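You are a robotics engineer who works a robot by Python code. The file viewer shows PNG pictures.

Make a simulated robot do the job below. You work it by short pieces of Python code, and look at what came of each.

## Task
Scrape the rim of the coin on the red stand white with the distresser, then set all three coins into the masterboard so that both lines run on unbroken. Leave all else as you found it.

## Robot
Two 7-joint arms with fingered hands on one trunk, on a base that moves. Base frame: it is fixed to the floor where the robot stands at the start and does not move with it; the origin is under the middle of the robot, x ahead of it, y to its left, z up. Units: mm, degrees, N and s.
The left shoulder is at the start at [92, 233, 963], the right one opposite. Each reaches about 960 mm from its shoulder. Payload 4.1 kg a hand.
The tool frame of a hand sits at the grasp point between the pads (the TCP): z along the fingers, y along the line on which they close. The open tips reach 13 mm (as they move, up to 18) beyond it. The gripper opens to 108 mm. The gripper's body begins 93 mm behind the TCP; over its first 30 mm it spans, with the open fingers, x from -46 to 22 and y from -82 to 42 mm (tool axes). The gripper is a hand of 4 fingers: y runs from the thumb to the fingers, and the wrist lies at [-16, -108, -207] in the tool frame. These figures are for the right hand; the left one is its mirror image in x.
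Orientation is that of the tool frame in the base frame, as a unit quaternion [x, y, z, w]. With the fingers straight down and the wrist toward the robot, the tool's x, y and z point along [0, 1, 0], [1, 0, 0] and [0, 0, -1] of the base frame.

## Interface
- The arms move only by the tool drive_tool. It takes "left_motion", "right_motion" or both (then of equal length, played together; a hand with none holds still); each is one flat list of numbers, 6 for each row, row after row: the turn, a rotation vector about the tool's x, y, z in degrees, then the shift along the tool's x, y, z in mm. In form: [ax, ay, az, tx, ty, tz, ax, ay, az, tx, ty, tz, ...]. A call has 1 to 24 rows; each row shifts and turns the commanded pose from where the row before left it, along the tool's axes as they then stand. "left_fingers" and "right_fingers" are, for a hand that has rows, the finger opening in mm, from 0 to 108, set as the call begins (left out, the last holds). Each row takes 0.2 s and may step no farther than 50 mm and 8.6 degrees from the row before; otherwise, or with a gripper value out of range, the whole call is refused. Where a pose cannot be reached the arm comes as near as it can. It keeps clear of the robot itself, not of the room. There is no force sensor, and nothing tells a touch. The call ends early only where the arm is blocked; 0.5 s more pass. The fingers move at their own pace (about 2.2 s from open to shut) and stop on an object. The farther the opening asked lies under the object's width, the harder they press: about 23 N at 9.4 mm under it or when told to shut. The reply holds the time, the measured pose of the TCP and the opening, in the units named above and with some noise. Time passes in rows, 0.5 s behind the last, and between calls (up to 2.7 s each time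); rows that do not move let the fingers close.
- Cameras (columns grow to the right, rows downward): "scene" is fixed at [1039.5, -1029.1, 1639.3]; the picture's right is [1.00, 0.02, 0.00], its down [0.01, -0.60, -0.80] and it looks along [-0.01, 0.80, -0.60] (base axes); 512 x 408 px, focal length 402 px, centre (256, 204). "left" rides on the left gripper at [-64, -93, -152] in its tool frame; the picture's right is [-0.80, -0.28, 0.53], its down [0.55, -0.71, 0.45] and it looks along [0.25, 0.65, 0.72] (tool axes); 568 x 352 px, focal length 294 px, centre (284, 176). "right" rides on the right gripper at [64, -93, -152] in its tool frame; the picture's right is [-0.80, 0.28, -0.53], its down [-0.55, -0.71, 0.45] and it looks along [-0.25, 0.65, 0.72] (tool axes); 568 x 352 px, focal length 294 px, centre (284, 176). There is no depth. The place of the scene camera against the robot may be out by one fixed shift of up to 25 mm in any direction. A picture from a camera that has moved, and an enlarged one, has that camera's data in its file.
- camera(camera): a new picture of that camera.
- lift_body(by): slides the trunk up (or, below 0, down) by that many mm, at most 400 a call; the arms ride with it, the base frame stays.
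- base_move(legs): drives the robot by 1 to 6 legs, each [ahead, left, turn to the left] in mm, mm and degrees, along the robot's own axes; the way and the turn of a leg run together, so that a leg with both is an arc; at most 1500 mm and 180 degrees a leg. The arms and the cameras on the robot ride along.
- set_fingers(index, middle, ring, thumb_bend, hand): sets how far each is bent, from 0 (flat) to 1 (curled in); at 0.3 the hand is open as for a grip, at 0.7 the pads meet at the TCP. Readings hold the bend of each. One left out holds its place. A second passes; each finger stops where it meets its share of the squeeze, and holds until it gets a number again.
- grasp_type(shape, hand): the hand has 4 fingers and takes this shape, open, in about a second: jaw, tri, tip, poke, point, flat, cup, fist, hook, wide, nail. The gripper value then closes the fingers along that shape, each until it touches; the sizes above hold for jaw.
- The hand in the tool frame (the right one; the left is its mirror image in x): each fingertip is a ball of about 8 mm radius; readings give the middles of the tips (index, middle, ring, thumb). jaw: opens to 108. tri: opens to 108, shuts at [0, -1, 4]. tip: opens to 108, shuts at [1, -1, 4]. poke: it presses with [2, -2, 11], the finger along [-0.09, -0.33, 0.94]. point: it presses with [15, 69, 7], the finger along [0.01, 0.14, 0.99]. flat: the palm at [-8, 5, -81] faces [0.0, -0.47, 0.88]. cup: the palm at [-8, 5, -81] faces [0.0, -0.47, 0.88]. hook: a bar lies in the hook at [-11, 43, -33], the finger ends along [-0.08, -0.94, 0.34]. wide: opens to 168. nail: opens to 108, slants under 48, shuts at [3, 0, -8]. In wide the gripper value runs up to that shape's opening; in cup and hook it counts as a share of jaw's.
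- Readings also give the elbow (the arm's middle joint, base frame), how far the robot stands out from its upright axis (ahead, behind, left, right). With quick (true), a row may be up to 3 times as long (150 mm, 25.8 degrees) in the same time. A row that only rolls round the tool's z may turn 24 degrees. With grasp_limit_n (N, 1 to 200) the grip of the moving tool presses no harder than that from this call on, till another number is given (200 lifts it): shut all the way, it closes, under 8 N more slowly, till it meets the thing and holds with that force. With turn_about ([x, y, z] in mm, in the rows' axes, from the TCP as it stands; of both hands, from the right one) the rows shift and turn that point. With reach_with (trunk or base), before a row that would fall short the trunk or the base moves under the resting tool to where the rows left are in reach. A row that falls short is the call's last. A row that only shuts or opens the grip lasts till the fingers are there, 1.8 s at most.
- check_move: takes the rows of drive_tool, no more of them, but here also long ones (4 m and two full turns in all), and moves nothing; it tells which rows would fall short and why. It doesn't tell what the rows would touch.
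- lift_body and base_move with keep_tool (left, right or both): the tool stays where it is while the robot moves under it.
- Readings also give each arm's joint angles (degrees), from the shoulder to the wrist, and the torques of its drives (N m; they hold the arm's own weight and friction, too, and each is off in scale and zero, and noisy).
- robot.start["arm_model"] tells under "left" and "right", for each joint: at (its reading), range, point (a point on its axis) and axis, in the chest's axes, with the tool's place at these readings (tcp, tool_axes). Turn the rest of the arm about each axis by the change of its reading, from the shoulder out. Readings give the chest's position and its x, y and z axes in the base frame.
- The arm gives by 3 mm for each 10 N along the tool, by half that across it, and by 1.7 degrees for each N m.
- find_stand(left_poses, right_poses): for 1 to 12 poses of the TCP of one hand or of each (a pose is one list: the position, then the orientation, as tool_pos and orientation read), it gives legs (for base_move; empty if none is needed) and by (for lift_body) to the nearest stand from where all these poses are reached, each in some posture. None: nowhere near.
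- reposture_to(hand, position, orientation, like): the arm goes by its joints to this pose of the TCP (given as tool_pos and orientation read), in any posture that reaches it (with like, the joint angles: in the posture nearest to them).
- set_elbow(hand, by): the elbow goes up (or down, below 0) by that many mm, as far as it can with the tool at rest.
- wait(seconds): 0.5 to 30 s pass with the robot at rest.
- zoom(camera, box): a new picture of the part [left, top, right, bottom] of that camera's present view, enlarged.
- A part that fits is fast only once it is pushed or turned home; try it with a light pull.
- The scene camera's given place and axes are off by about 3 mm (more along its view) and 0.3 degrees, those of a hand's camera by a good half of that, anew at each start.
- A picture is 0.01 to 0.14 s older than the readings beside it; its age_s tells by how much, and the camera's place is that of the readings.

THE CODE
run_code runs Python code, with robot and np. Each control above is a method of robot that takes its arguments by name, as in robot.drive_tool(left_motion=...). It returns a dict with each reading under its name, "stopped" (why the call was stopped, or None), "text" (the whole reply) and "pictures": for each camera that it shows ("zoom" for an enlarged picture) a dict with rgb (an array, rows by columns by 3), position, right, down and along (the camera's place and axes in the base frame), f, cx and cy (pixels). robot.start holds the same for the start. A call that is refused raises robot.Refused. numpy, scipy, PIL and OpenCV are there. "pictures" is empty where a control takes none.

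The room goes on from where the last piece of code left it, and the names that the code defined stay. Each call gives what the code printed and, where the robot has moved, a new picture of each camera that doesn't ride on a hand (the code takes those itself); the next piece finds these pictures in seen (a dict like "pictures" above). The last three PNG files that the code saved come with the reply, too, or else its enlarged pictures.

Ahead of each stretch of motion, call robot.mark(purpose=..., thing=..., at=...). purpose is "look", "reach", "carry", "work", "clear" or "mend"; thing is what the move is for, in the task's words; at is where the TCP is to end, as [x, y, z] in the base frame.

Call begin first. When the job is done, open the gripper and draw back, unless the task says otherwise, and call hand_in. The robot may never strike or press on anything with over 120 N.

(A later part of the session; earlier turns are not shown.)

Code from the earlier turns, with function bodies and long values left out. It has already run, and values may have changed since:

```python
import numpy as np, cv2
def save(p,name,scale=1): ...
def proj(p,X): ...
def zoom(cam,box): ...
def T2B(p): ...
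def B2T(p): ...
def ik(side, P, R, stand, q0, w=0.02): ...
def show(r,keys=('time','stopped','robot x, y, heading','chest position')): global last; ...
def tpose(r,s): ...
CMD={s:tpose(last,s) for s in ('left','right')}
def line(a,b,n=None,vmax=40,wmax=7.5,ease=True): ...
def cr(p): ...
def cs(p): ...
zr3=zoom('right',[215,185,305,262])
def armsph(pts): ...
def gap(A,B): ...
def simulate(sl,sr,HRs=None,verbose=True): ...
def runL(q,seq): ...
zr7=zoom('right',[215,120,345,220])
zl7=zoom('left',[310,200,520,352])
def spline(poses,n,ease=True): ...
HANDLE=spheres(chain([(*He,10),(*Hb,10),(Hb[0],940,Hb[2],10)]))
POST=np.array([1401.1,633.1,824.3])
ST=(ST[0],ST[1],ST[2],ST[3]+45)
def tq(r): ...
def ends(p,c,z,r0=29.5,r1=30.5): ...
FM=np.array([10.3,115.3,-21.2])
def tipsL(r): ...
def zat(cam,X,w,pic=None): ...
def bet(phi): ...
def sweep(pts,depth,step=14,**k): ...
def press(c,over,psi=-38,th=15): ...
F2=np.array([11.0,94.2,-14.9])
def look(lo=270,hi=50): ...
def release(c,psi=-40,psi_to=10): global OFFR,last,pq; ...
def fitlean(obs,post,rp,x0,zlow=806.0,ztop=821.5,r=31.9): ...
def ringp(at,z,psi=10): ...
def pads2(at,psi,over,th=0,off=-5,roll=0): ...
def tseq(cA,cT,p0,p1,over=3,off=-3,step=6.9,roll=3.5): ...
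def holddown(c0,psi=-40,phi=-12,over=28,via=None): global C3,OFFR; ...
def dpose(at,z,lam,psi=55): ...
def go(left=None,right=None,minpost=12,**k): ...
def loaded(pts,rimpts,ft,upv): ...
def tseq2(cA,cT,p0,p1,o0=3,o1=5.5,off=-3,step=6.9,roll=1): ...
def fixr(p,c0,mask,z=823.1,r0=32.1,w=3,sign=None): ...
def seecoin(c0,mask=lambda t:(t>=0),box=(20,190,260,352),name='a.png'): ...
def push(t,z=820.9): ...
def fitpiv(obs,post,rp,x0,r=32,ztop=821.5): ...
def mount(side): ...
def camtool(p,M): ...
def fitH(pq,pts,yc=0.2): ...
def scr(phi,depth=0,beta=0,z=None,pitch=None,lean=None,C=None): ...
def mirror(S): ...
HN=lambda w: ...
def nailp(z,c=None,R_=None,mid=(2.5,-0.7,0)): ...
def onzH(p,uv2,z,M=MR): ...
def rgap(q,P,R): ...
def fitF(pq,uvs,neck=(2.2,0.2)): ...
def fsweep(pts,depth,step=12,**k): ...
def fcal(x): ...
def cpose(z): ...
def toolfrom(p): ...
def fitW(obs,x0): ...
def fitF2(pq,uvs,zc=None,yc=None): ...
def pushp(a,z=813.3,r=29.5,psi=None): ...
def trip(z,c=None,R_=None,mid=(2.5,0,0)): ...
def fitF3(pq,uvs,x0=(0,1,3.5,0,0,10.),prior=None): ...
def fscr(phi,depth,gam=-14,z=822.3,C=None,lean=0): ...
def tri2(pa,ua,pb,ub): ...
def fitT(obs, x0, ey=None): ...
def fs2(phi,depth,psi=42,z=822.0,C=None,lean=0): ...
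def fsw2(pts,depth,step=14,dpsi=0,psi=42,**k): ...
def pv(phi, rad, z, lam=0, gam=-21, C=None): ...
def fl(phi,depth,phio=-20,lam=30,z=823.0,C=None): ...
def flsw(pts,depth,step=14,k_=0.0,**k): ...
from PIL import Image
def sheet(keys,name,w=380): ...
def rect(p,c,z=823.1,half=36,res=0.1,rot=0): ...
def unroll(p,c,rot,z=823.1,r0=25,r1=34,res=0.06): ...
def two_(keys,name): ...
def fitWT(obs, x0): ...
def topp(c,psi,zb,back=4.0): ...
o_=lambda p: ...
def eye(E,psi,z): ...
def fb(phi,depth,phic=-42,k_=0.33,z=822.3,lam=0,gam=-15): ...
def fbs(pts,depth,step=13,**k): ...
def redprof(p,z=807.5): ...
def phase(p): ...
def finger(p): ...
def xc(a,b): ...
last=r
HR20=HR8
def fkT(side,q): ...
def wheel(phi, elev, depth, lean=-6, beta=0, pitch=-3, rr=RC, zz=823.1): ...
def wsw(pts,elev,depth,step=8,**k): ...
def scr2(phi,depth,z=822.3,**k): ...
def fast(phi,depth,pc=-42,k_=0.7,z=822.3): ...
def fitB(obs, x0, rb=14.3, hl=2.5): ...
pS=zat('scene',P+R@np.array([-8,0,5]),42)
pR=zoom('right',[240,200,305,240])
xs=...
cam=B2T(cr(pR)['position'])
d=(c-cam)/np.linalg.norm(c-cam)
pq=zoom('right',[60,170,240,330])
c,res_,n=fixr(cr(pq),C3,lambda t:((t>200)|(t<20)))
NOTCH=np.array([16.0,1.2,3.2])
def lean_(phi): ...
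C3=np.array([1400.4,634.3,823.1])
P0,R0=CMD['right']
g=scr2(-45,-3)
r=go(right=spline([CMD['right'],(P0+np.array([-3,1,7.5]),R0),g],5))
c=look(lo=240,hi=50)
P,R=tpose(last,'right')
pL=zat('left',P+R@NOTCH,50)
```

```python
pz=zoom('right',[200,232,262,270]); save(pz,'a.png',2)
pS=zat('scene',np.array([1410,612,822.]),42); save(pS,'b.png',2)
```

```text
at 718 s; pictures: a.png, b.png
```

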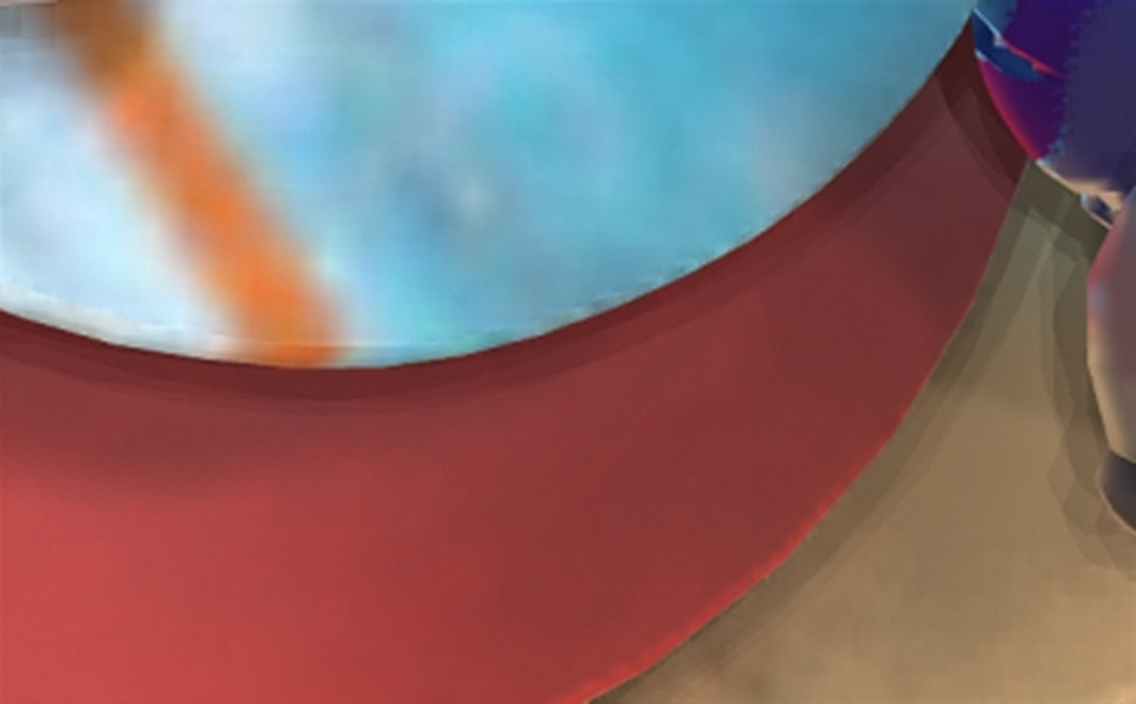

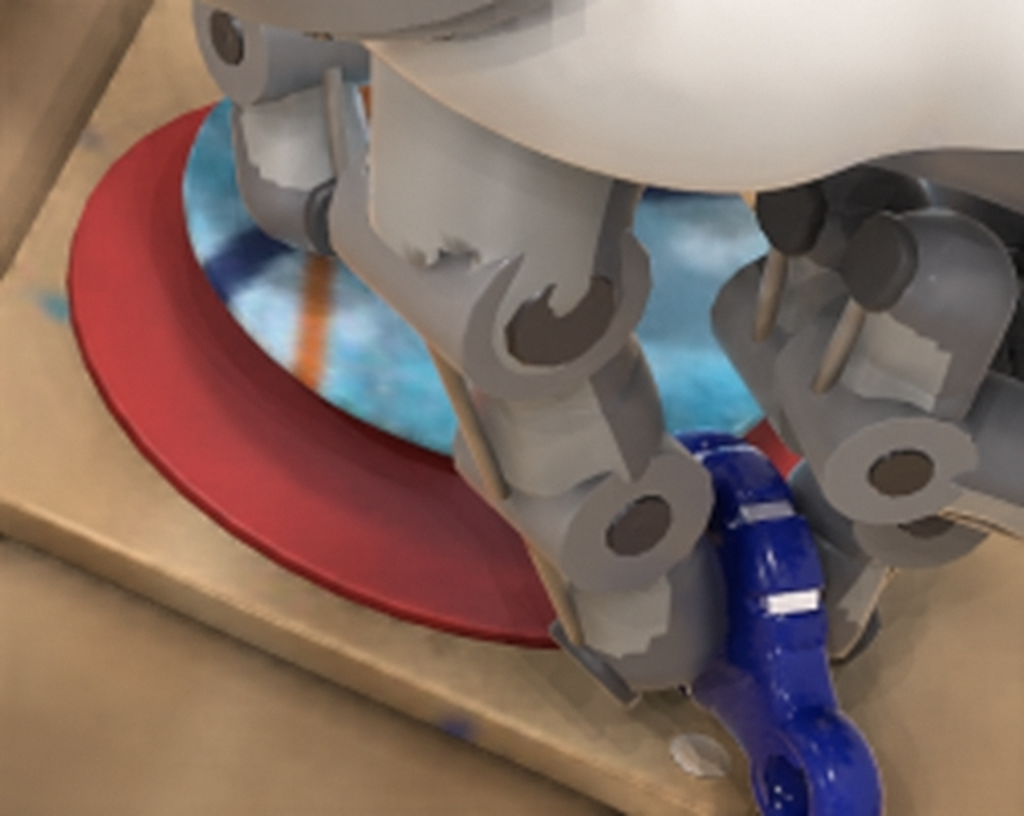

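```python
C3=np.array([1399.9,633.3,823.1]); OFF=np.array([0.4,-1.8,-0.6])
def sweep2(pts,depth,step=14,z=822.3,**k):
    o=[]
    for p0,p1 in zip(pts[:-1],pts[1:]):
        n=int(np.ceil(abs(p1-p0)/step)); t=np.arange(1,n+1)/n; t=0.6*t+0.4*(3*t**2-2*t**3)
        o+=[scr2(p,depth,z=z,beta=bet(p),**k) for p in p0+(p1-p0)*t]
    return o
sr=[scr2(-45,0),scr2(-43,1.2)]+sweep2([-43,-10,-50],1.8,step=5.5)
robot.mark(purpose='work',thing='rim of the coin on the red stand',at=list(T2B(sr[-1][0])))
r=go(right=sr); c=look(lo=240,hi=50)
```

```text
least gap hands 33.0 right to wall/poster 127.0 43.0 right elbow z 1051.0
{'time': 721.8, 'stopped': None}
left T [1309.12  699.89  825.  ] psi -39.9 z [-11.7  12.8 -98.5] w 104.0 q [ 28.  19. -23. 104.  44. -94. -25.] elbow [943. 742. 925.]
right T [1429.99  595.    826.1 ] psi 37.5 z [ 12.    0.7 -99.3] w 3.2 q [ 55.  30. -79. 100.  15. -72.  80.] elbow [1360.  180. 1052.]
right err [1.93 0.23 0.37] [-0.44 -0.02  0.05]
[1405.8  632.9  826.7] [[1.5, 8.4, 4.0], [1.0, -8.8, 3.3]] F [-1.7 -0.4]
coin [1399.05  633.43   32.12] 0.09 {'orange': [(249.3, 6.0)], 'blue': [(222.1, 8.0), (311.9, 1.5)]}
notch [1421.7   608.48  821.97] 33.7 phi -47.8
at 722 s; pictures: scene, a.png, r.png
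```

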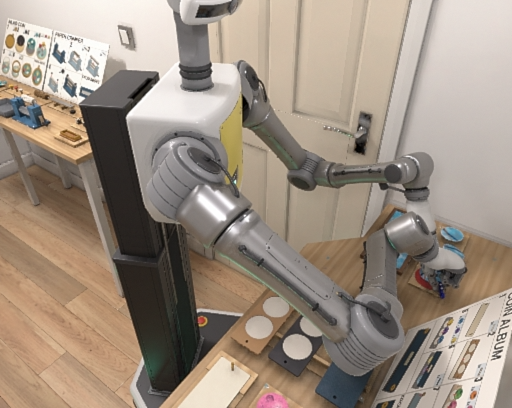

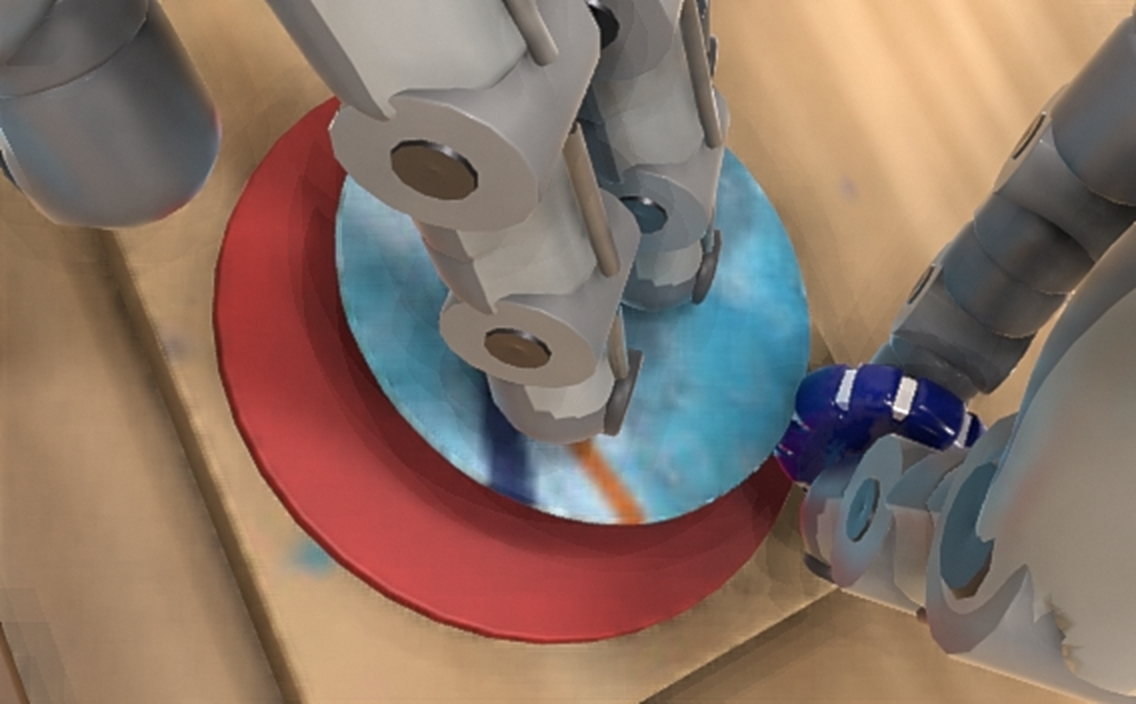

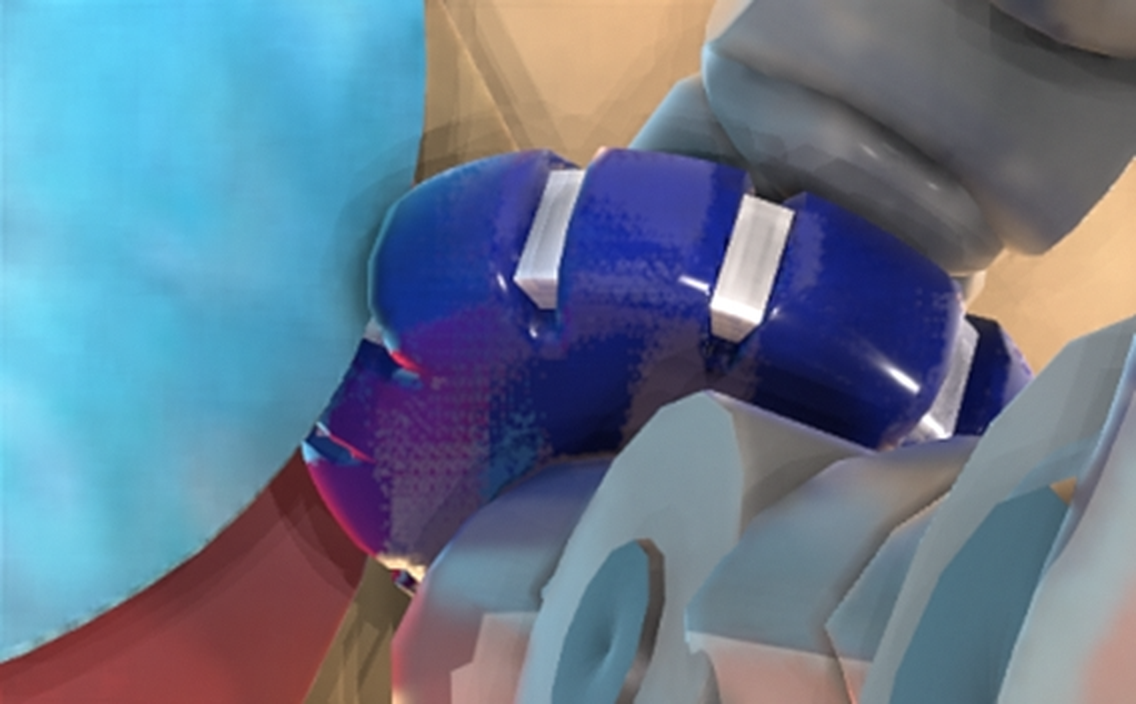

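```python
NOTCH=np.array([17.3,1.2,3.2])
found=[]
def scan(o,name,depth=0):
    if isinstance(o,dict):
        if 'rgb' in o and 'position' in o: found.append((name,o)); return
        if depth<3:
            for k,v in list(o.items())[:60]: scan(v,f'{name}[{k!r}]',depth+1)
    elif isinstance(o,(list,tuple)) and depth<3 and len(o)<40:
        for i,v in enumerate(o): scan(v,f'{name}[{i}]',depth+1)
for k,v in list(globals().items()):
    if k not in ('found','items','SRC','__builtins__') and not k.startswith('_'): scan(v,k)
seenid=set()
X=np.array(T2B([1401,633,823.]))
for nm,p in found:
    if id(p['rgb']) in seenid: continue
    seenid.add(id(p['rgb']))
    uv=proj(p,X); H,W=p['rgb'].shape[:2]; d=np.dot(X-np.array(p['position']),p['along'])
    if d>0 and 0<uv[0]<W and 0<uv[1]<H and p['f']/d>1.5: print(nm,'px/mm',round(p['f']/d,1),'cam',B2T(p['position']).round())
import os; print(os.listdir('.'))
```

```text
zC px/mm 1.9 cam [1440. -259. 1639.]
zD px/mm 3.8 cam [1440. -259. 1639.]
zr2 px/mm 2.2 cam [ 998.   75. 1350.]
zl4 px/mm 3.0 cam [ 957.  444. 1434.]
obs[0][0] px/mm 4.8 cam [1351.  552.  980.]
obs[1][0] px/mm 3.0 cam [1227.  525.  979.]
obs[2][0] px/mm 2.7 cam [1448. -248. 1631.]
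zr3 px/mm 3.4 cam [1224.  429. 1121.]
rr['pictures']['right'] px/mm 1.7 cam [1297.  611.  971.]
L4 px/mm 2.1 cam [1405.  673.  981.]
zr7 px/mm 4.5 cam [1201.  603.  935.]
zl7 px/mm 4.8 cam [1405.  673.  981.]
zl8 px/mm 3.7 cam [1394.  777.  969.]
zr10 px/mm 4.5 cam [1201.  604.  936.]
zl10 px/mm 3.6 cam [1395.  775.  978.]
zl11 px/mm 3.6 cam [1394.  775.  978.]
zl12 px/mm 3.4 cam [1342.  723.  967.]
zr13 px/mm 5.7 cam [1197.  604.  924.]
zl13 px/mm 3.1 cam [1300.  703.  967.]
zr14 px/mm 5.7 cam [1197.  604.  924.]
zs3 px/mm 4.0 cam [1440. -259. 1639.]
zl14 px/mm 3.2 cam [1313.  711.  966.]
zs4 px/mm 4.0 cam [1440. -259. 1639.]
zr15 px/mm 5.7 cam [1198.  603.  924.]
zl15 px/mm 3.4 cam [1350.  718.  967.]
zs5 px/mm 4.0 cam [1440. -259. 1639.]
zl16 px/mm 7.3 cam [1350.  718.  967.]
zr16 px/mm 6.5 cam [1198.  602.  924.]
L6 px/mm 2.1 cam [1387.  679.  988.]
zd21 px/mm 5.9 cam [1335.  705.  978.]
zr17 px/mm 6.5 cam [1198.  603.  924.]
zs7 px/mm 3.8 cam [1440. -259. 1639.]
zl17 px/mm 3.5 cam [1354.  715.  980.]
zs8 px/mm 2.3 cam [1440. -259. 1639.]
zl18 px/mm 3.0 cam [1335.  704.  978.]
zr18 px/mm 3.0 cam [1198.  603.  924.]
L7 px/mm 1.7 cam [1335.  704.  978.]
zc3 px/mm 4.5 cam [1238.  704. 1005.]
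zc2 px/mm 3.4 cam [1366.  544.  989.]
zlR px/mm 3.7 cam [1238.  704. 1005.]
zrR px/mm 4.2 cam [1263.  618. 1031.]
zsR px/mm 3.3 cam [1440. -259. 1639.]
pics['p'] px/mm 4.0 cam [1320.  588.  977.]
pics['zl'] px/mm 4.9 cam [1191.  630.  927.]
pics['zs'] px/mm 3.0 cam [1440. -259. 1639.]
pr px/mm 2.0 cam [1339.  570.  957.]
R10 px/mm 1.6 cam [1304.  574.  997.]
Rz_ px/mm 1.9 cam [1366.  544.  989.]
pz2 px/mm 7.4 cam [1216.  689.  992.]
pz3 px/mm 2.7 cam [1198.  575. 1007.]
pS px/mm 4.5 cam [1440. -259. 1639.]
pq px/mm 4.5 cam [1355.  584.  966.]
p_before px/mm 4.0 cam [1335.  551.  971.]
ps_ px/mm 4.3 cam [1448. -248. 1631.]
pn px/mm 6.0 cam [1290.  598.  926.]
pn2 px/mm 4.2 cam [1440. -259. 1639.]
pnow px/mm 5.8 cam [1296.  610.  957.]
['now.json', '.link', 'r.png', '.new', 'a.png', '.mark', 'c.png', 's.png', '.shown', 's2.png', 'z3.png', 'z1.png', 'l.png', 'printed.txt', 'pics', 'z2.png', 'b.png']
at 722 s; pictures: none, as the robot has not moved
```

```python
def cropat(p,X,w=50,out=700):
    X=np.array(T2B(X)); uv=proj(p,X); d=np.dot(X-np.array(p['position']),p['along']); h=w*p['f']/d
    im=Image.fromarray(p['rgb']).crop((int(uv[0]-h),int(uv[1]-h),int(uv[0]+h),int(uv[1]+h))).resize((out,out),Image.LANCZOS); return np.array(im)
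save(np.hstack([cropat(zr3,[1401,633,823.],42,560),cropat(zr3,[1402,743,823.],42,560)]),'a.png')
save(np.hstack([cropat(zl7,[1401,633,823.],42,560),cropat(zr7,[1401,633,823.],42,560)]),'b.png')
```

```text
at 722 s; pictures: a.png, b.png
```

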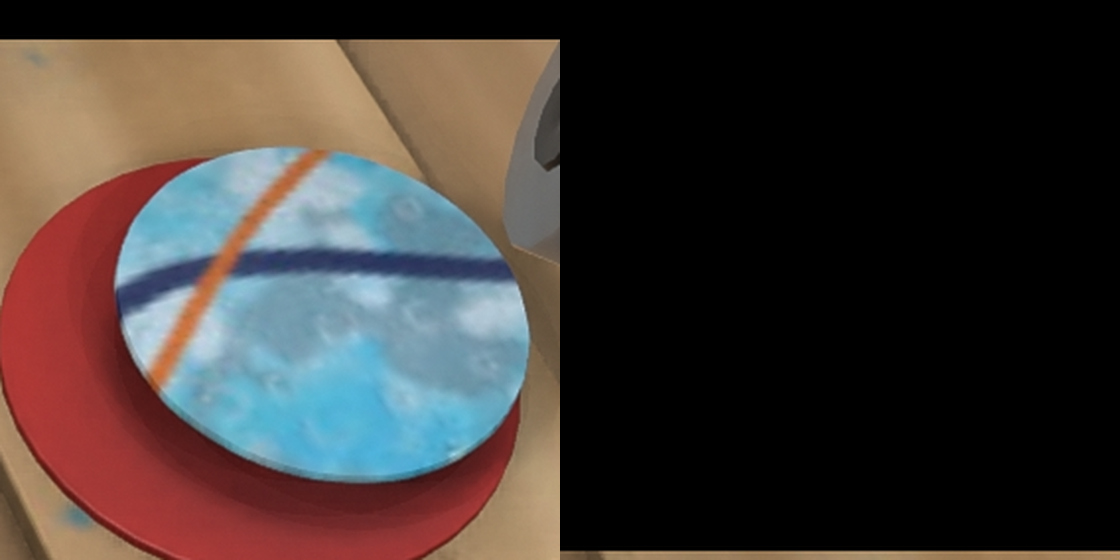

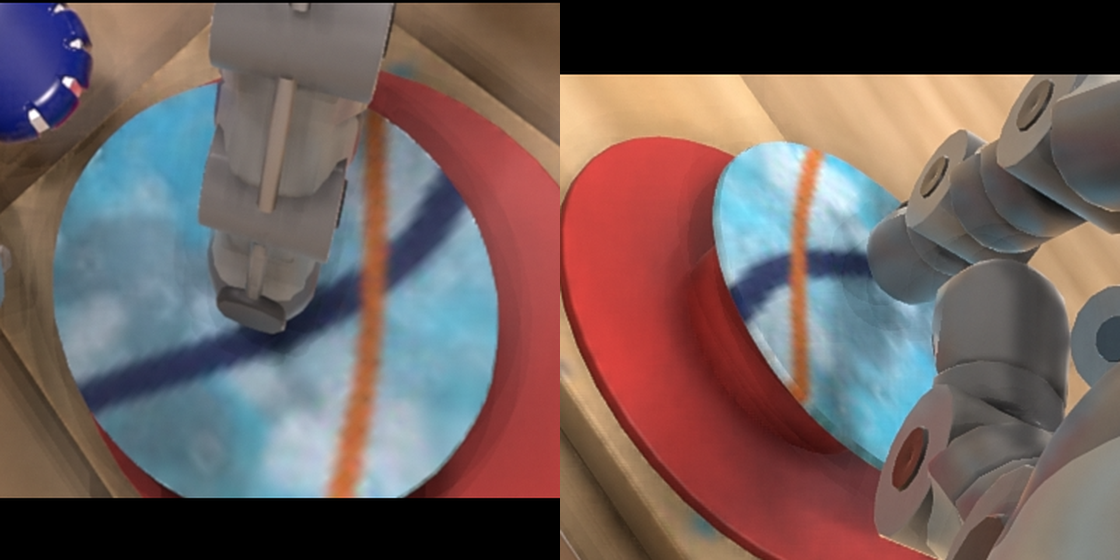

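```python
C3=np.array([1399.4,633.4,823.1])
sr=[scr2(-52,3)]+sweep2([-52,-98,19],4.3,step=13)
robot.mark(purpose='work',thing='rim of the coin on the red stand',at=list(T2B(sr[-1][0])))
r=go(right=sr,quick=True); c=look(lo=235,hi=40)
```

```text
least gap hands 9.0 right to wall/poster 84.0 22.0 right elbow z 1003.0
{'time': 725.4, 'stopped': None}
left T [1308.49  701.15  824.7 ] psi -39.5 z [-11.2  12.2 -98.6] w 104.0 q [ 28.  19. -23. 104.  44. -94. -24.] elbow [943. 742. 923.]
right T [1446.82  644.3   824.7 ] psi 101.3 z [  4.6  11.7 -99.2] w 3.7 q [  97.   23. -137.   83.   86.   15.   18.] elbow [1374.  314. 1279.]
right err [ 3.68  1.89 -1.11] [ 0.16 -0.37 -0.06]
[1406.3  634.7  828.3] [[2.0, 3.0, 1.8], [-0.2, -15.1, 4.4]] F [-6.3 -0.6]
coin [1398.22  637.68   32.26] 0.05 {'orange': [(124.2, 3.5), (249.3, 5.5)], 'blue': [(53.4, 5.0), (190.6, 1.5), (221.7, 9.5)]}
notch [1429.79  642.58  820.48] 31.9 phi 8.8
at 725 s; pictures: scene, a.png, r.png
```

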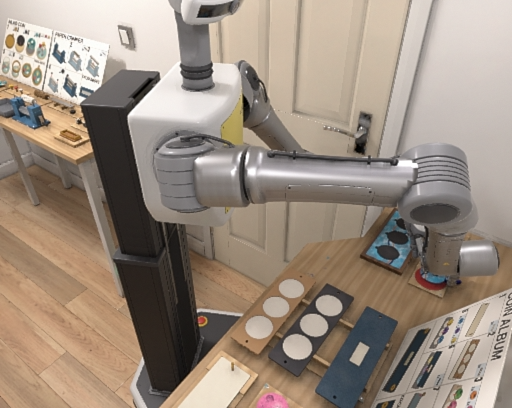

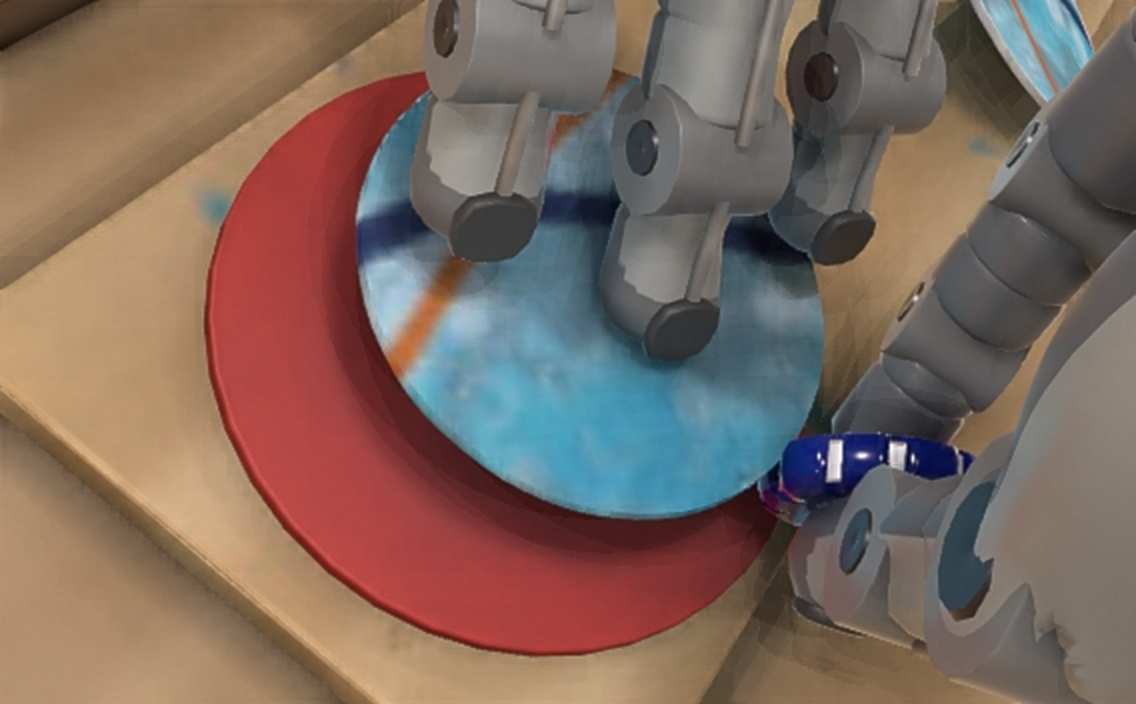

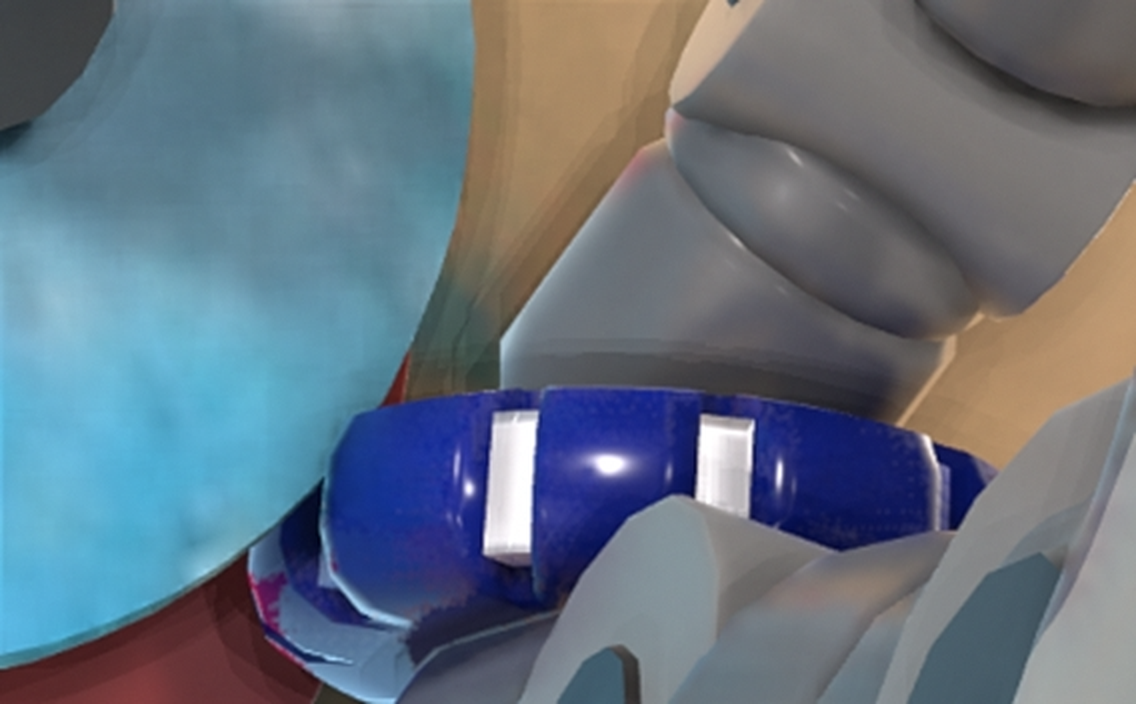

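```python
C3=np.array([1399.4,634.2,823.1])
def sweep2(pts,depth,step=14,**k):
    o=[]
    for p0,p1 in zip(pts[:-1],pts[1:]):
        n=int(np.ceil(abs(p1-p0)/step)); t=np.arange(1,n+1)/n; t=0.6*t+0.4*(3*t**2-2*t**3)
        o+=[scr2(p,depth,z=822.3+float(np.interp(p,[-40,10],[0.2,1.5])),beta=bet(p),**k) for p in p0+(p1-p0)*t]
    return o
sr=sweep2([19,-98,19,-40],3.3,step=13.1); print(len(sr))
r=go(right=sr,quick=True); c=look(lo=235,hi=50)
```

```text
23
least gap hands 10.0 right to wall/poster 83.0 23.0 right elbow z 1179.0
{'time': 731.1, 'stopped': None}
left T [1307.8   700.92  825.9 ] psi -39.7 z [-11.6  12.4 -98.6] w 104.0 q [ 28.  19. -22. 104.  44. -94. -25.] elbow [943. 740. 923.]
right T [1432.33  603.77  826.8 ] psi 47.6 z [ 11.6   3.2 -99.3] w 3.6 q [ 58.  34. -83.  99.  18. -62.  75.] elbow [1370.  169. 1072.]
right err [-0.98  2.65  0.79] [-0.21 -0.04  0.23]
[1404.2  633.8  827.1] [[1.9, 1.7, 1.4], [0.2, -12.7, 2.9]] F [-0.1 -1.4]
coin [1397.58  635.76   32.1 ] 0.1 {'orange': [(249.0, 5.5)], 'blue': [(221.8, 8.0)]}
notch [1420.83  616.47  822.64] 30.2 phi -39.7
at 731 s; pictures: scene, a.png, r.png
```

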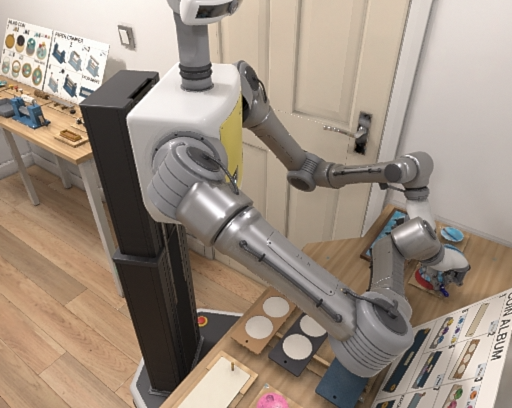

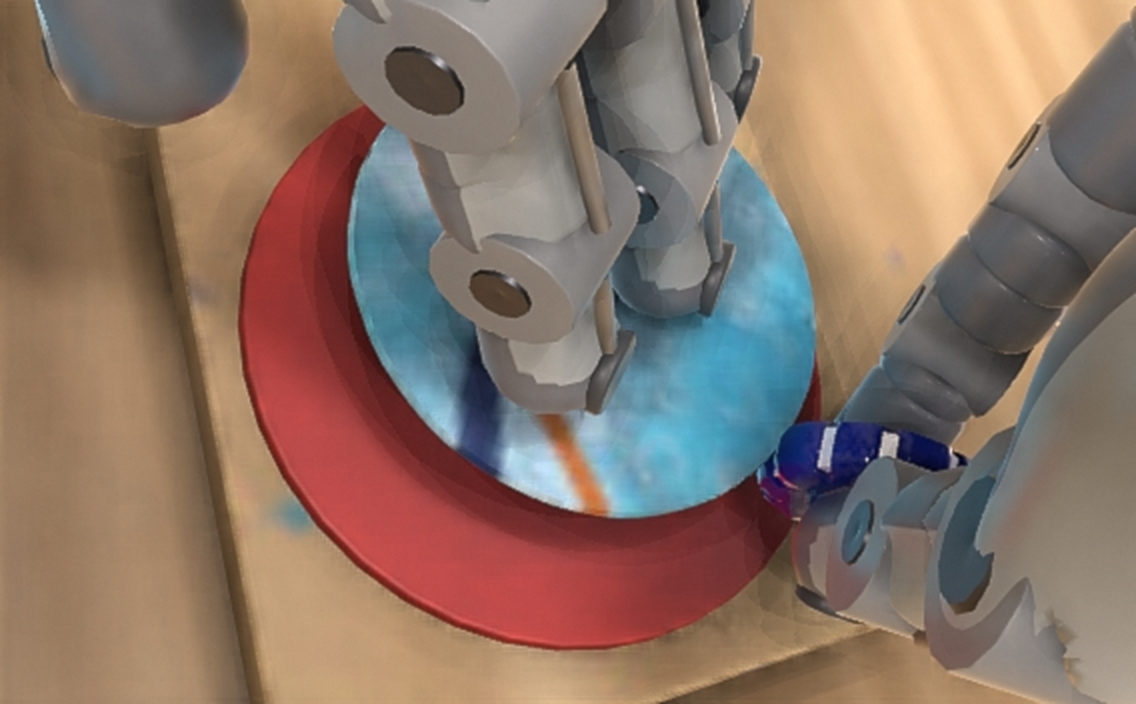

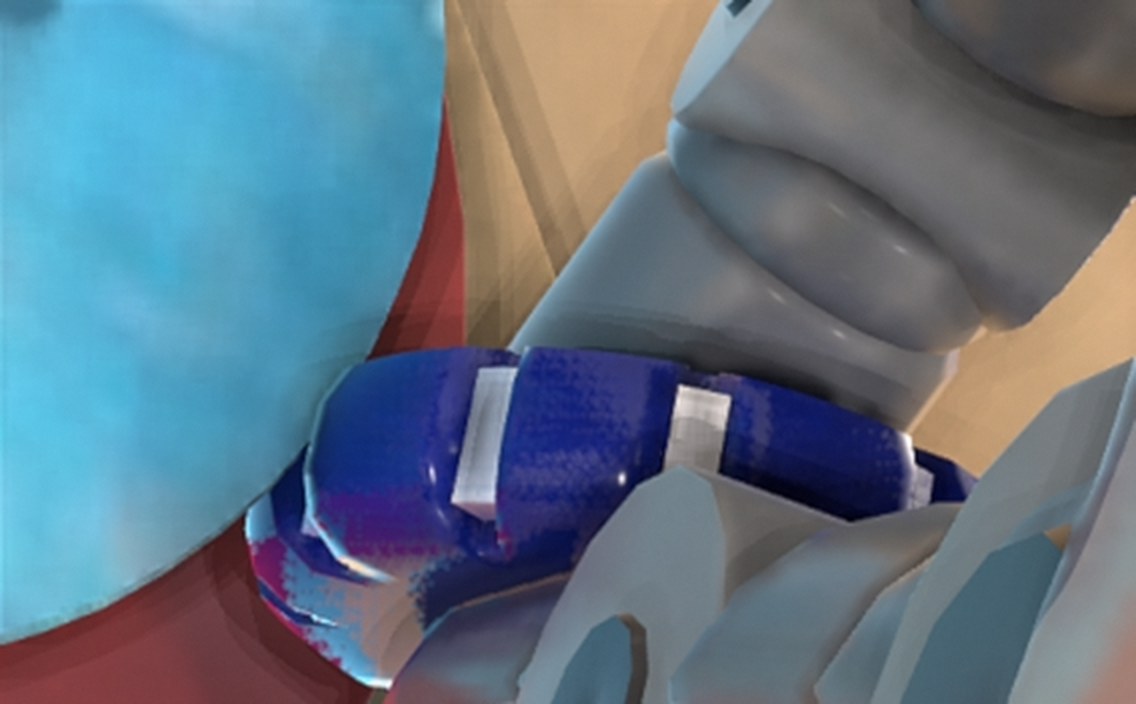

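```python
hp2=np.array([1404.5,631.]); print(CMD['left'][0],press(hp2,30,-40,th=16)[0])
wait_=scr(-45,-32,z=830,C=POST if len(POST)==3 else np.r_[POST,823.1])
sh=np.array([4.0,-3.5])
ov=[30,29,27,24,21,18,15,12,9.5,7,5,3,1,-2,-5]; ks_=[0,.3,.6,.85,1,1,1,1,1,1,1,1,1,1,1]
sl=[CMD['left']]*2+[press(hp2+sh*k,o_,-40,th=16) for o_,k in zip(ov,ks_)]
sr=[scr2(-40,-1),scr2(-41,-6,z=823)]+line(scr2(-41,-6,z=823),wait_,n=4)
robot.mark(purpose='clear',thing='coin on the red stand',at=list(T2B(sl[-1][0])))
r=go(left=sl,right=sr); print(tipsL(r),r['left_bend'],r['right_fingertips'])
c=seecoin((1400.5,633.5),mask=lambda t:(t>200)|(t<30),box=(40,140,280,289))
```

```text
[1303.4   702.01  811.4 ] [1303.4   702.01  811.4 ]
least gap hands 39.0 right to wall/poster 117.0 66.0 right elbow z 1075.0
left elbow at end [974 740 937] least gap to wall/handle 111 88 ik err 0
{'time': 735.7, 'stopped': None}
left T [1314.2   693.91  846.4 ] psi -40.2 z [-21.1  17.5 -96.2] w 104.0 q [  33.   18.  -25.  104.   44. -102.  -21.] elbow [972. 738. 939.]
right T [1456.01  576.73  834.1 ] psi 42.5 z [ 11.7   2.3 -99.3] w 3.1 q [ 57.  36. -80. 102.  18. -65.  77.] elbow [1373.  147. 1079.]
left err [ 1.7 -0.7 -0. ] [-0.2   0.04 -0.16]
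right err [-0.71  2.67 -0.01] [-0.14  0.06  0.11]
[[1387.5  613.9  843.5]
 [1410.7  628.6  835.1]
 [1419.6  651.   842. ]
 [1350.   644.2  860.9]] [0.0, 0.0, 0.0, 0.3] [[2.9, 0.6, 1.6], [-9.7, -1.5, -63.4], [-26.5, -3.5, -70.5], [-0.4, -12.8, 4.0]]
[1399.83  633.37] 0.1 58 {'orange': [(125.2, 6.0), (248.6, 5.5)], 'blue': [(221.1, 9.0)]}
at 736 s; pictures: scene, a.png
```

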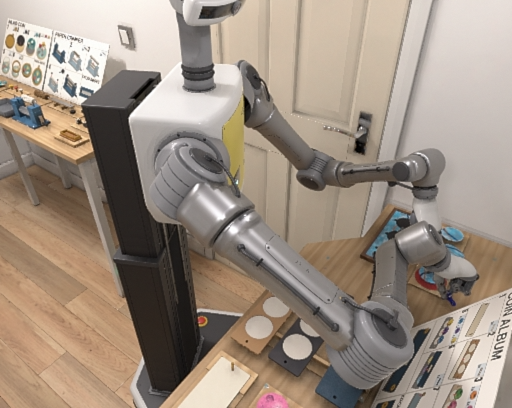

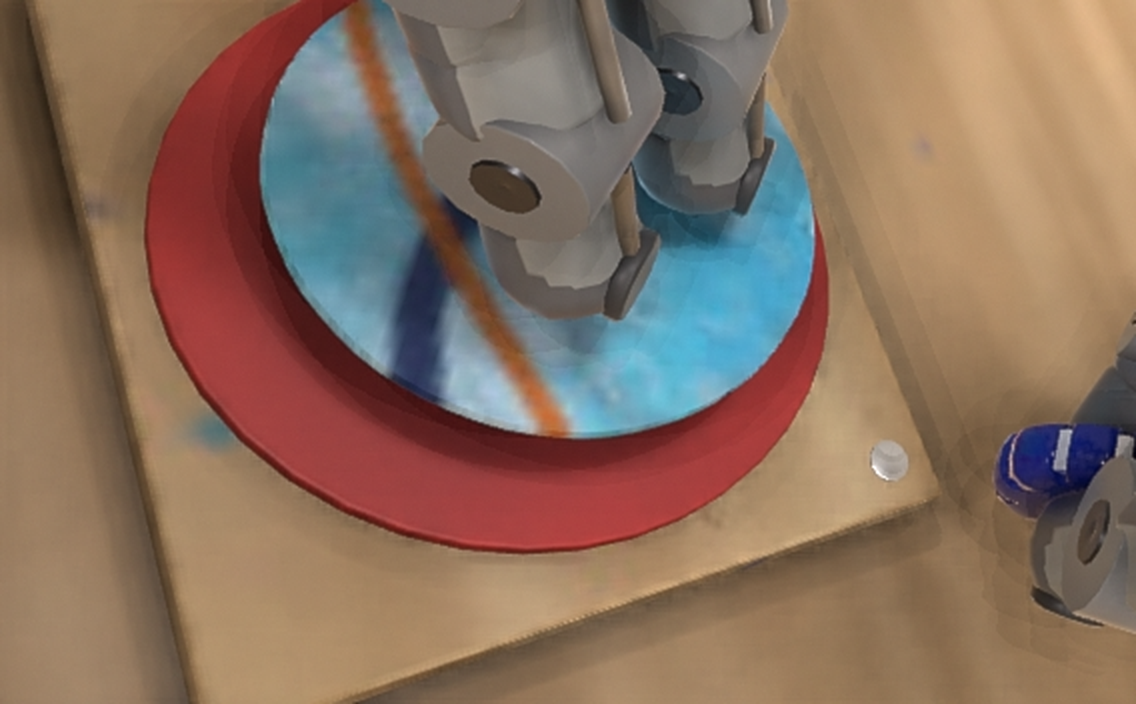

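```python
cA=np.array([1400.3,633.2]); cT=np.array([1400.0,634.0])
print(FM,F2)
sl=line(CMD['left'],pads2(cA,2,-9,off=-3,roll=1.5),n=8)
print([round((p[0]+p[1]@FM)[2],1) for p in sl])
robot.mark(purpose='reach',thing='coin on the red stand',at=list(T2B(pads2(cA,2,3.3,off=-3,roll=1.5)[0])))
r=go(left=sl)
r=robot.set_fingers(hand='left',middle=0,index=0.09,ring=0.09); last=r; print(tipsL(r),r['left_bend'])
o=runL(np.array(last['left_joint angles']),tseq2(cA,cT,2,-46,3,4.5)); print(o[-1])
```

```text
[ 10.3 115.3 -21.2] [ 11.   94.2 -14.9]
[np.float64(835.8), np.float64(836.9), np.float64(838.5), np.float64(840.2), np.float64(841.9), np.float64(843.4), np.float64(844.5), np.float64(845.3)]
left elbow at end [901 623 865] least gap to wall/handle 125 95 ik err 0
{'time': 738.6, 'stopped': None}
left T [1303.13  617.5   823.8 ] psi 2.0 z [  -0.2    2.8 -100. ] w 104.0 q [ 17.  12. -36. 116.   7. -87.  21.] elbow [898. 671. 874.]
right T [1456.21  576.62  833.8 ] psi 42.5 z [ 11.7   2.3 -99.3] w 3.4 q [ 57.  36. -80. 102.  18. -65.  77.] elbow [1374.  149. 1077.]
left err [-0.4  -1.71 -0.02] [ 0.09  0.05 -0.01]
[[1398.9  609.5  839.1]
 [1417.2  633.3  844.9]
 [1397.7  653.2  840.6]
 [1356.9  603.6  853.4]] [0.07, 0.0, 0.08, 0.3]
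[ 30  29 -30 102  59 -77 -29   0 923 793 948  66  41]
at 740 s; pictures: scene
```

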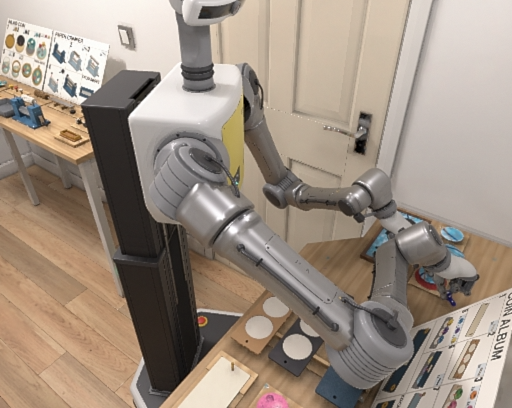

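```python
robot.mark(purpose='work',thing='coin on the red stand',at=list(T2B(pads2(cT,-46,-6,off=-3,roll=1.5)[0])))
r=robot.set_elbow(hand='left',by=-50); show(r)
o=runL(np.array(last['left_joint angles']),tseq2(cA,cT,2,-46,3,4.5)); print(o[-1])
def twist(cA,cT,p0=2,pe=-46,roll=1.5):
    sl=line(CMD['left'],pads2(cA,p0,3.2,off=-3,roll=roll),n=3)+[pads2(cA,p0,3.4,off=-3,roll=roll)]+tseq2(cA,cT,p0,pe,3.6,4.8,step=12,roll=roll)+[pads2(cT,pe,o_,off=-3,roll=roll) for o_ in (3.5,1,-2,-6)]
    r=go(left=sl,quick=True,mingap=55); print(pe,tipsL(r),r['left_bend'])
    return seecoin((1400.5,633),mask=lambda t:(t>190)|(t<40),box=(40,140,280,289))
if o[-1,-1]>70: c=twist(cA,cT)
```

```text
{'time': 740.7, 'stopped': None, 'robot x, y, heading': [869.5, -219.1, -7.3], 'chest position': [873.5, -219.5, 1230.7]}
left T [1303.15  617.64  823.6 ] psi 2.0 z [  -0.2    2.8 -100. ] w 28.4 q [ 16.  10. -34. 116.   6. -87.  18.] elbow [895. 657. 874.]
right T [1456.29  576.67  833.7 ] psi 42.5 z [ 11.7   2.3 -99.3] w 3.4 q [ 57.  36. -80. 101.  18. -65.  77.] elbow [1374.  149. 1077.]
[ 29  27 -28 101  58 -79 -31   0 924 782 941  73  50]
at 741 s; pictures: scene
```

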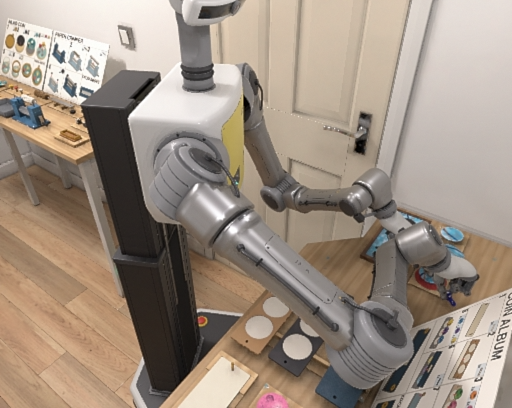

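```python
for p0,pe in ((2,-36),(14,-34),(22,-26),(30,-22)):
    sl=line(CMD['left'],pads2(cA,p0,0,off=-3,roll=1.5),n=4)+tseq2(cA,cT,p0,pe,3,4.5)
    o=runL(np.array(last['left_joint angles']),sl); o2=simulate(sl,[CMD['right']],HR20,verbose=False)
    print(p0,pe,o[3],o[-1],o2[:,0].min().round())
```

```text
2 -36 [ 16  10 -35 114   6 -85  18   0 894 656 870 203 187] [ 25  25 -28 107  48 -78 -19   0 906 766 923  93  71] 37.0
14 -34 [ 15   4 -37 112  -6 -88  28   0 905 618 865 241 215] [ 24  25 -29 108  46 -78 -16   0 903 764 920  95  75] 20.0
22 -26 [ 15   0 -38 109 -14 -91  35   0 915 594 865 265 230] [ 22  23 -30 111  38 -78  -7   0 894 746 907 113  95] 5.0
30 -22 [ 16  -3 -39 105 -20 -93  42   0 927 572 868 287 243] [ 21  22 -31 112  33 -78  -3   0 890 738 901 121 106] -10.0
at 741 s; pictures: none, as the robot has not moved
```

```python
def twist(cA,cT,p0=12,pe=-36,roll=1.5):
    h=pads2(cA,p0,-4,off=-3,roll=roll)
    sl=line(CMD['left'],h,wmax=15)+line(h,pads2(cA,p0,3.2,off=-3,roll=roll),n=2)+[pads2(cA,p0,3.4,off=-3,roll=roll)]+tseq2(cA,cT,p0,pe,3.6,4.8,step=12,roll=roll)+[pads2(cT,pe,o_,off=-3,roll=roll) for o_ in (3.5,1,-2,-6)]
    print(simulate(sl,[CMD['right']],HR20,verbose=False)[:,0].min().round())
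    r=go(left=sl,quick=True,mingap=55); print(pe,tipsL(r),r['left_bend'])
    return seecoin((1400.5,633),mask=lambda t:(t>190)|(t<40),box=(40,140,280,289))
c=twist(cA,cT)
```

```text
23.0
left elbow at end [908 769 925] least gap to wall/handle 90 68 ik err 0
{'time': 743.6, 'stopped': None}
left T [1313.65  683.58  819.3 ] psi -35.9 z [   1.4    2.  -100. ] w 31.5 q [ 29.  35. -38. 110.  52. -70. -10.] elbow [900. 821. 960.]
right T [1455.98  576.95  833.9 ] psi 42.5 z [ 11.7   2.3 -99.3] w 3.9 q [ 57.  36. -80. 102.  18. -65.  77.] elbow [1370.  147. 1076.]
left err [-1.48  1.03 -1.52] [-0.09  0.06  0.08]
-36 [[1386.3  615.3  840. ]
 [1412.2  624.7  840.4]
 [1408.4  654.8  834.5]
 [1347.6  639.7  849.1]] [0.03, 0.0, 0.09, 0.3]
[1400.25  635.85] 0.06 53 {'orange': [(208.7, 5.5)], 'blue': [(181.1, 13.0)]}
at 744 s; pictures: scene, a.png
```

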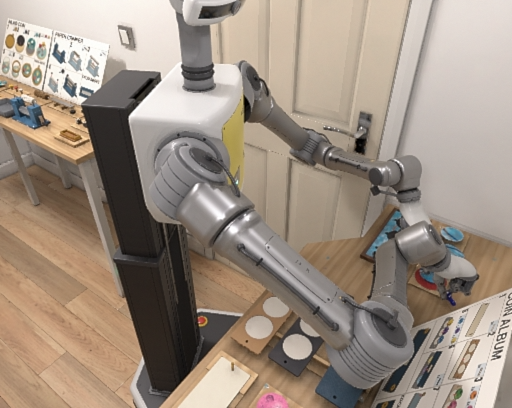

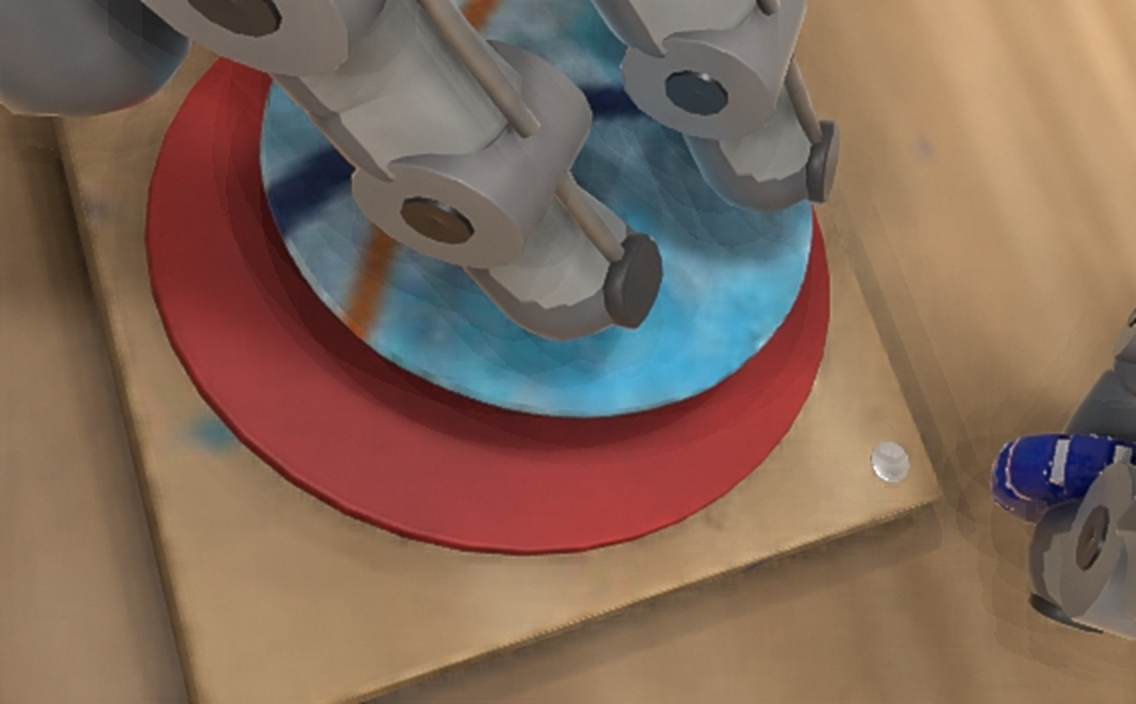

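```python
print(gap(armsph(ik('left',*tpose(last,'left'),ST,np.array(last['left_joint angles']))[2]),HANDLE))
r=robot.set_elbow(hand='left',by=-90); show(r)
r=robot.set_fingers(hand='left',middle=0,index=0.10,ring=0.09); last=r; print(tipsL(r),r['left_bend'])
```

```text
15.842865095715638
{'time': 745.0, 'stopped': None, 'robot x, y, heading': [869.5, -219.1, -7.3], 'chest position': [874.2, -218.5, 1230.1]}
left T [1314.18  681.4   820.  ] psi -36.0 z [   1.4    1.7 -100. ] w 31.5 q [ 21.   6. -10. 107.  35. -95. -34.] elbow [935. 653. 885.]
right T [1456.29  576.67  833.7 ] psi 42.5 z [ 11.7   2.3 -99.3] w 3.6 q [ 57.  36. -80. 102.  18. -65.  77.] elbow [1374.  147. 1078.]
[[1382.8  617.1  835.1]
 [1412.9  622.6  841.1]
 [1409.1  652.7  835.3]
 [1348.3  637.6  850. ]] [0.09, 0.0, 0.09, 0.31]
at 746 s; pictures: scene
```

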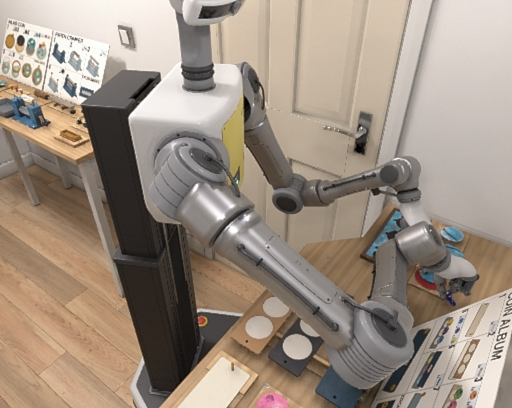

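```python
cA=np.array([1400.6,635.0]); cT=np.array([1400.3,633.0])
c=twist(cA,cT,p0=10,pe=-44)
```

```text
28.0
left elbow at end [953 677 897] least gap to wall/handle 80 115 ik err 0
{'time': 750.0, 'stopped': None}
left T [1323.13  693.62  820.6 ] psi -43.9 z [   2.    2. -100.] w 27.4 q [ 32.  35. -37. 106.  60. -70. -22.] elbow [914. 823. 972.]
right T [1455.91  576.53  833.8 ] psi 42.5 z [ 11.7   2.3 -99.3] w 3.6 q [ 57.  37. -80. 102.  18. -65.  77.] elbow [1374.  150. 1080.]
left err [ 0.12  0.73 -0.22] [ 0.04 -0.11  0.09]
-44 [[1382.5  620.9  833.8]
 [1412.5  621.5  841.8]
 [1412.5  649.3  837.2]
 [1350.5  645.4  850.4]] [0.08, 0.0, 0.09, 0.31]
[1399.62  636.61] 0.11 51 {'orange': [(161.2, 2.5)], 'blue': [(171.6, 3.0), (177.4, 3.0), (182.1, 3.0), (327.9, 7.0)]}
at 750 s; pictures: scene, a.png
```

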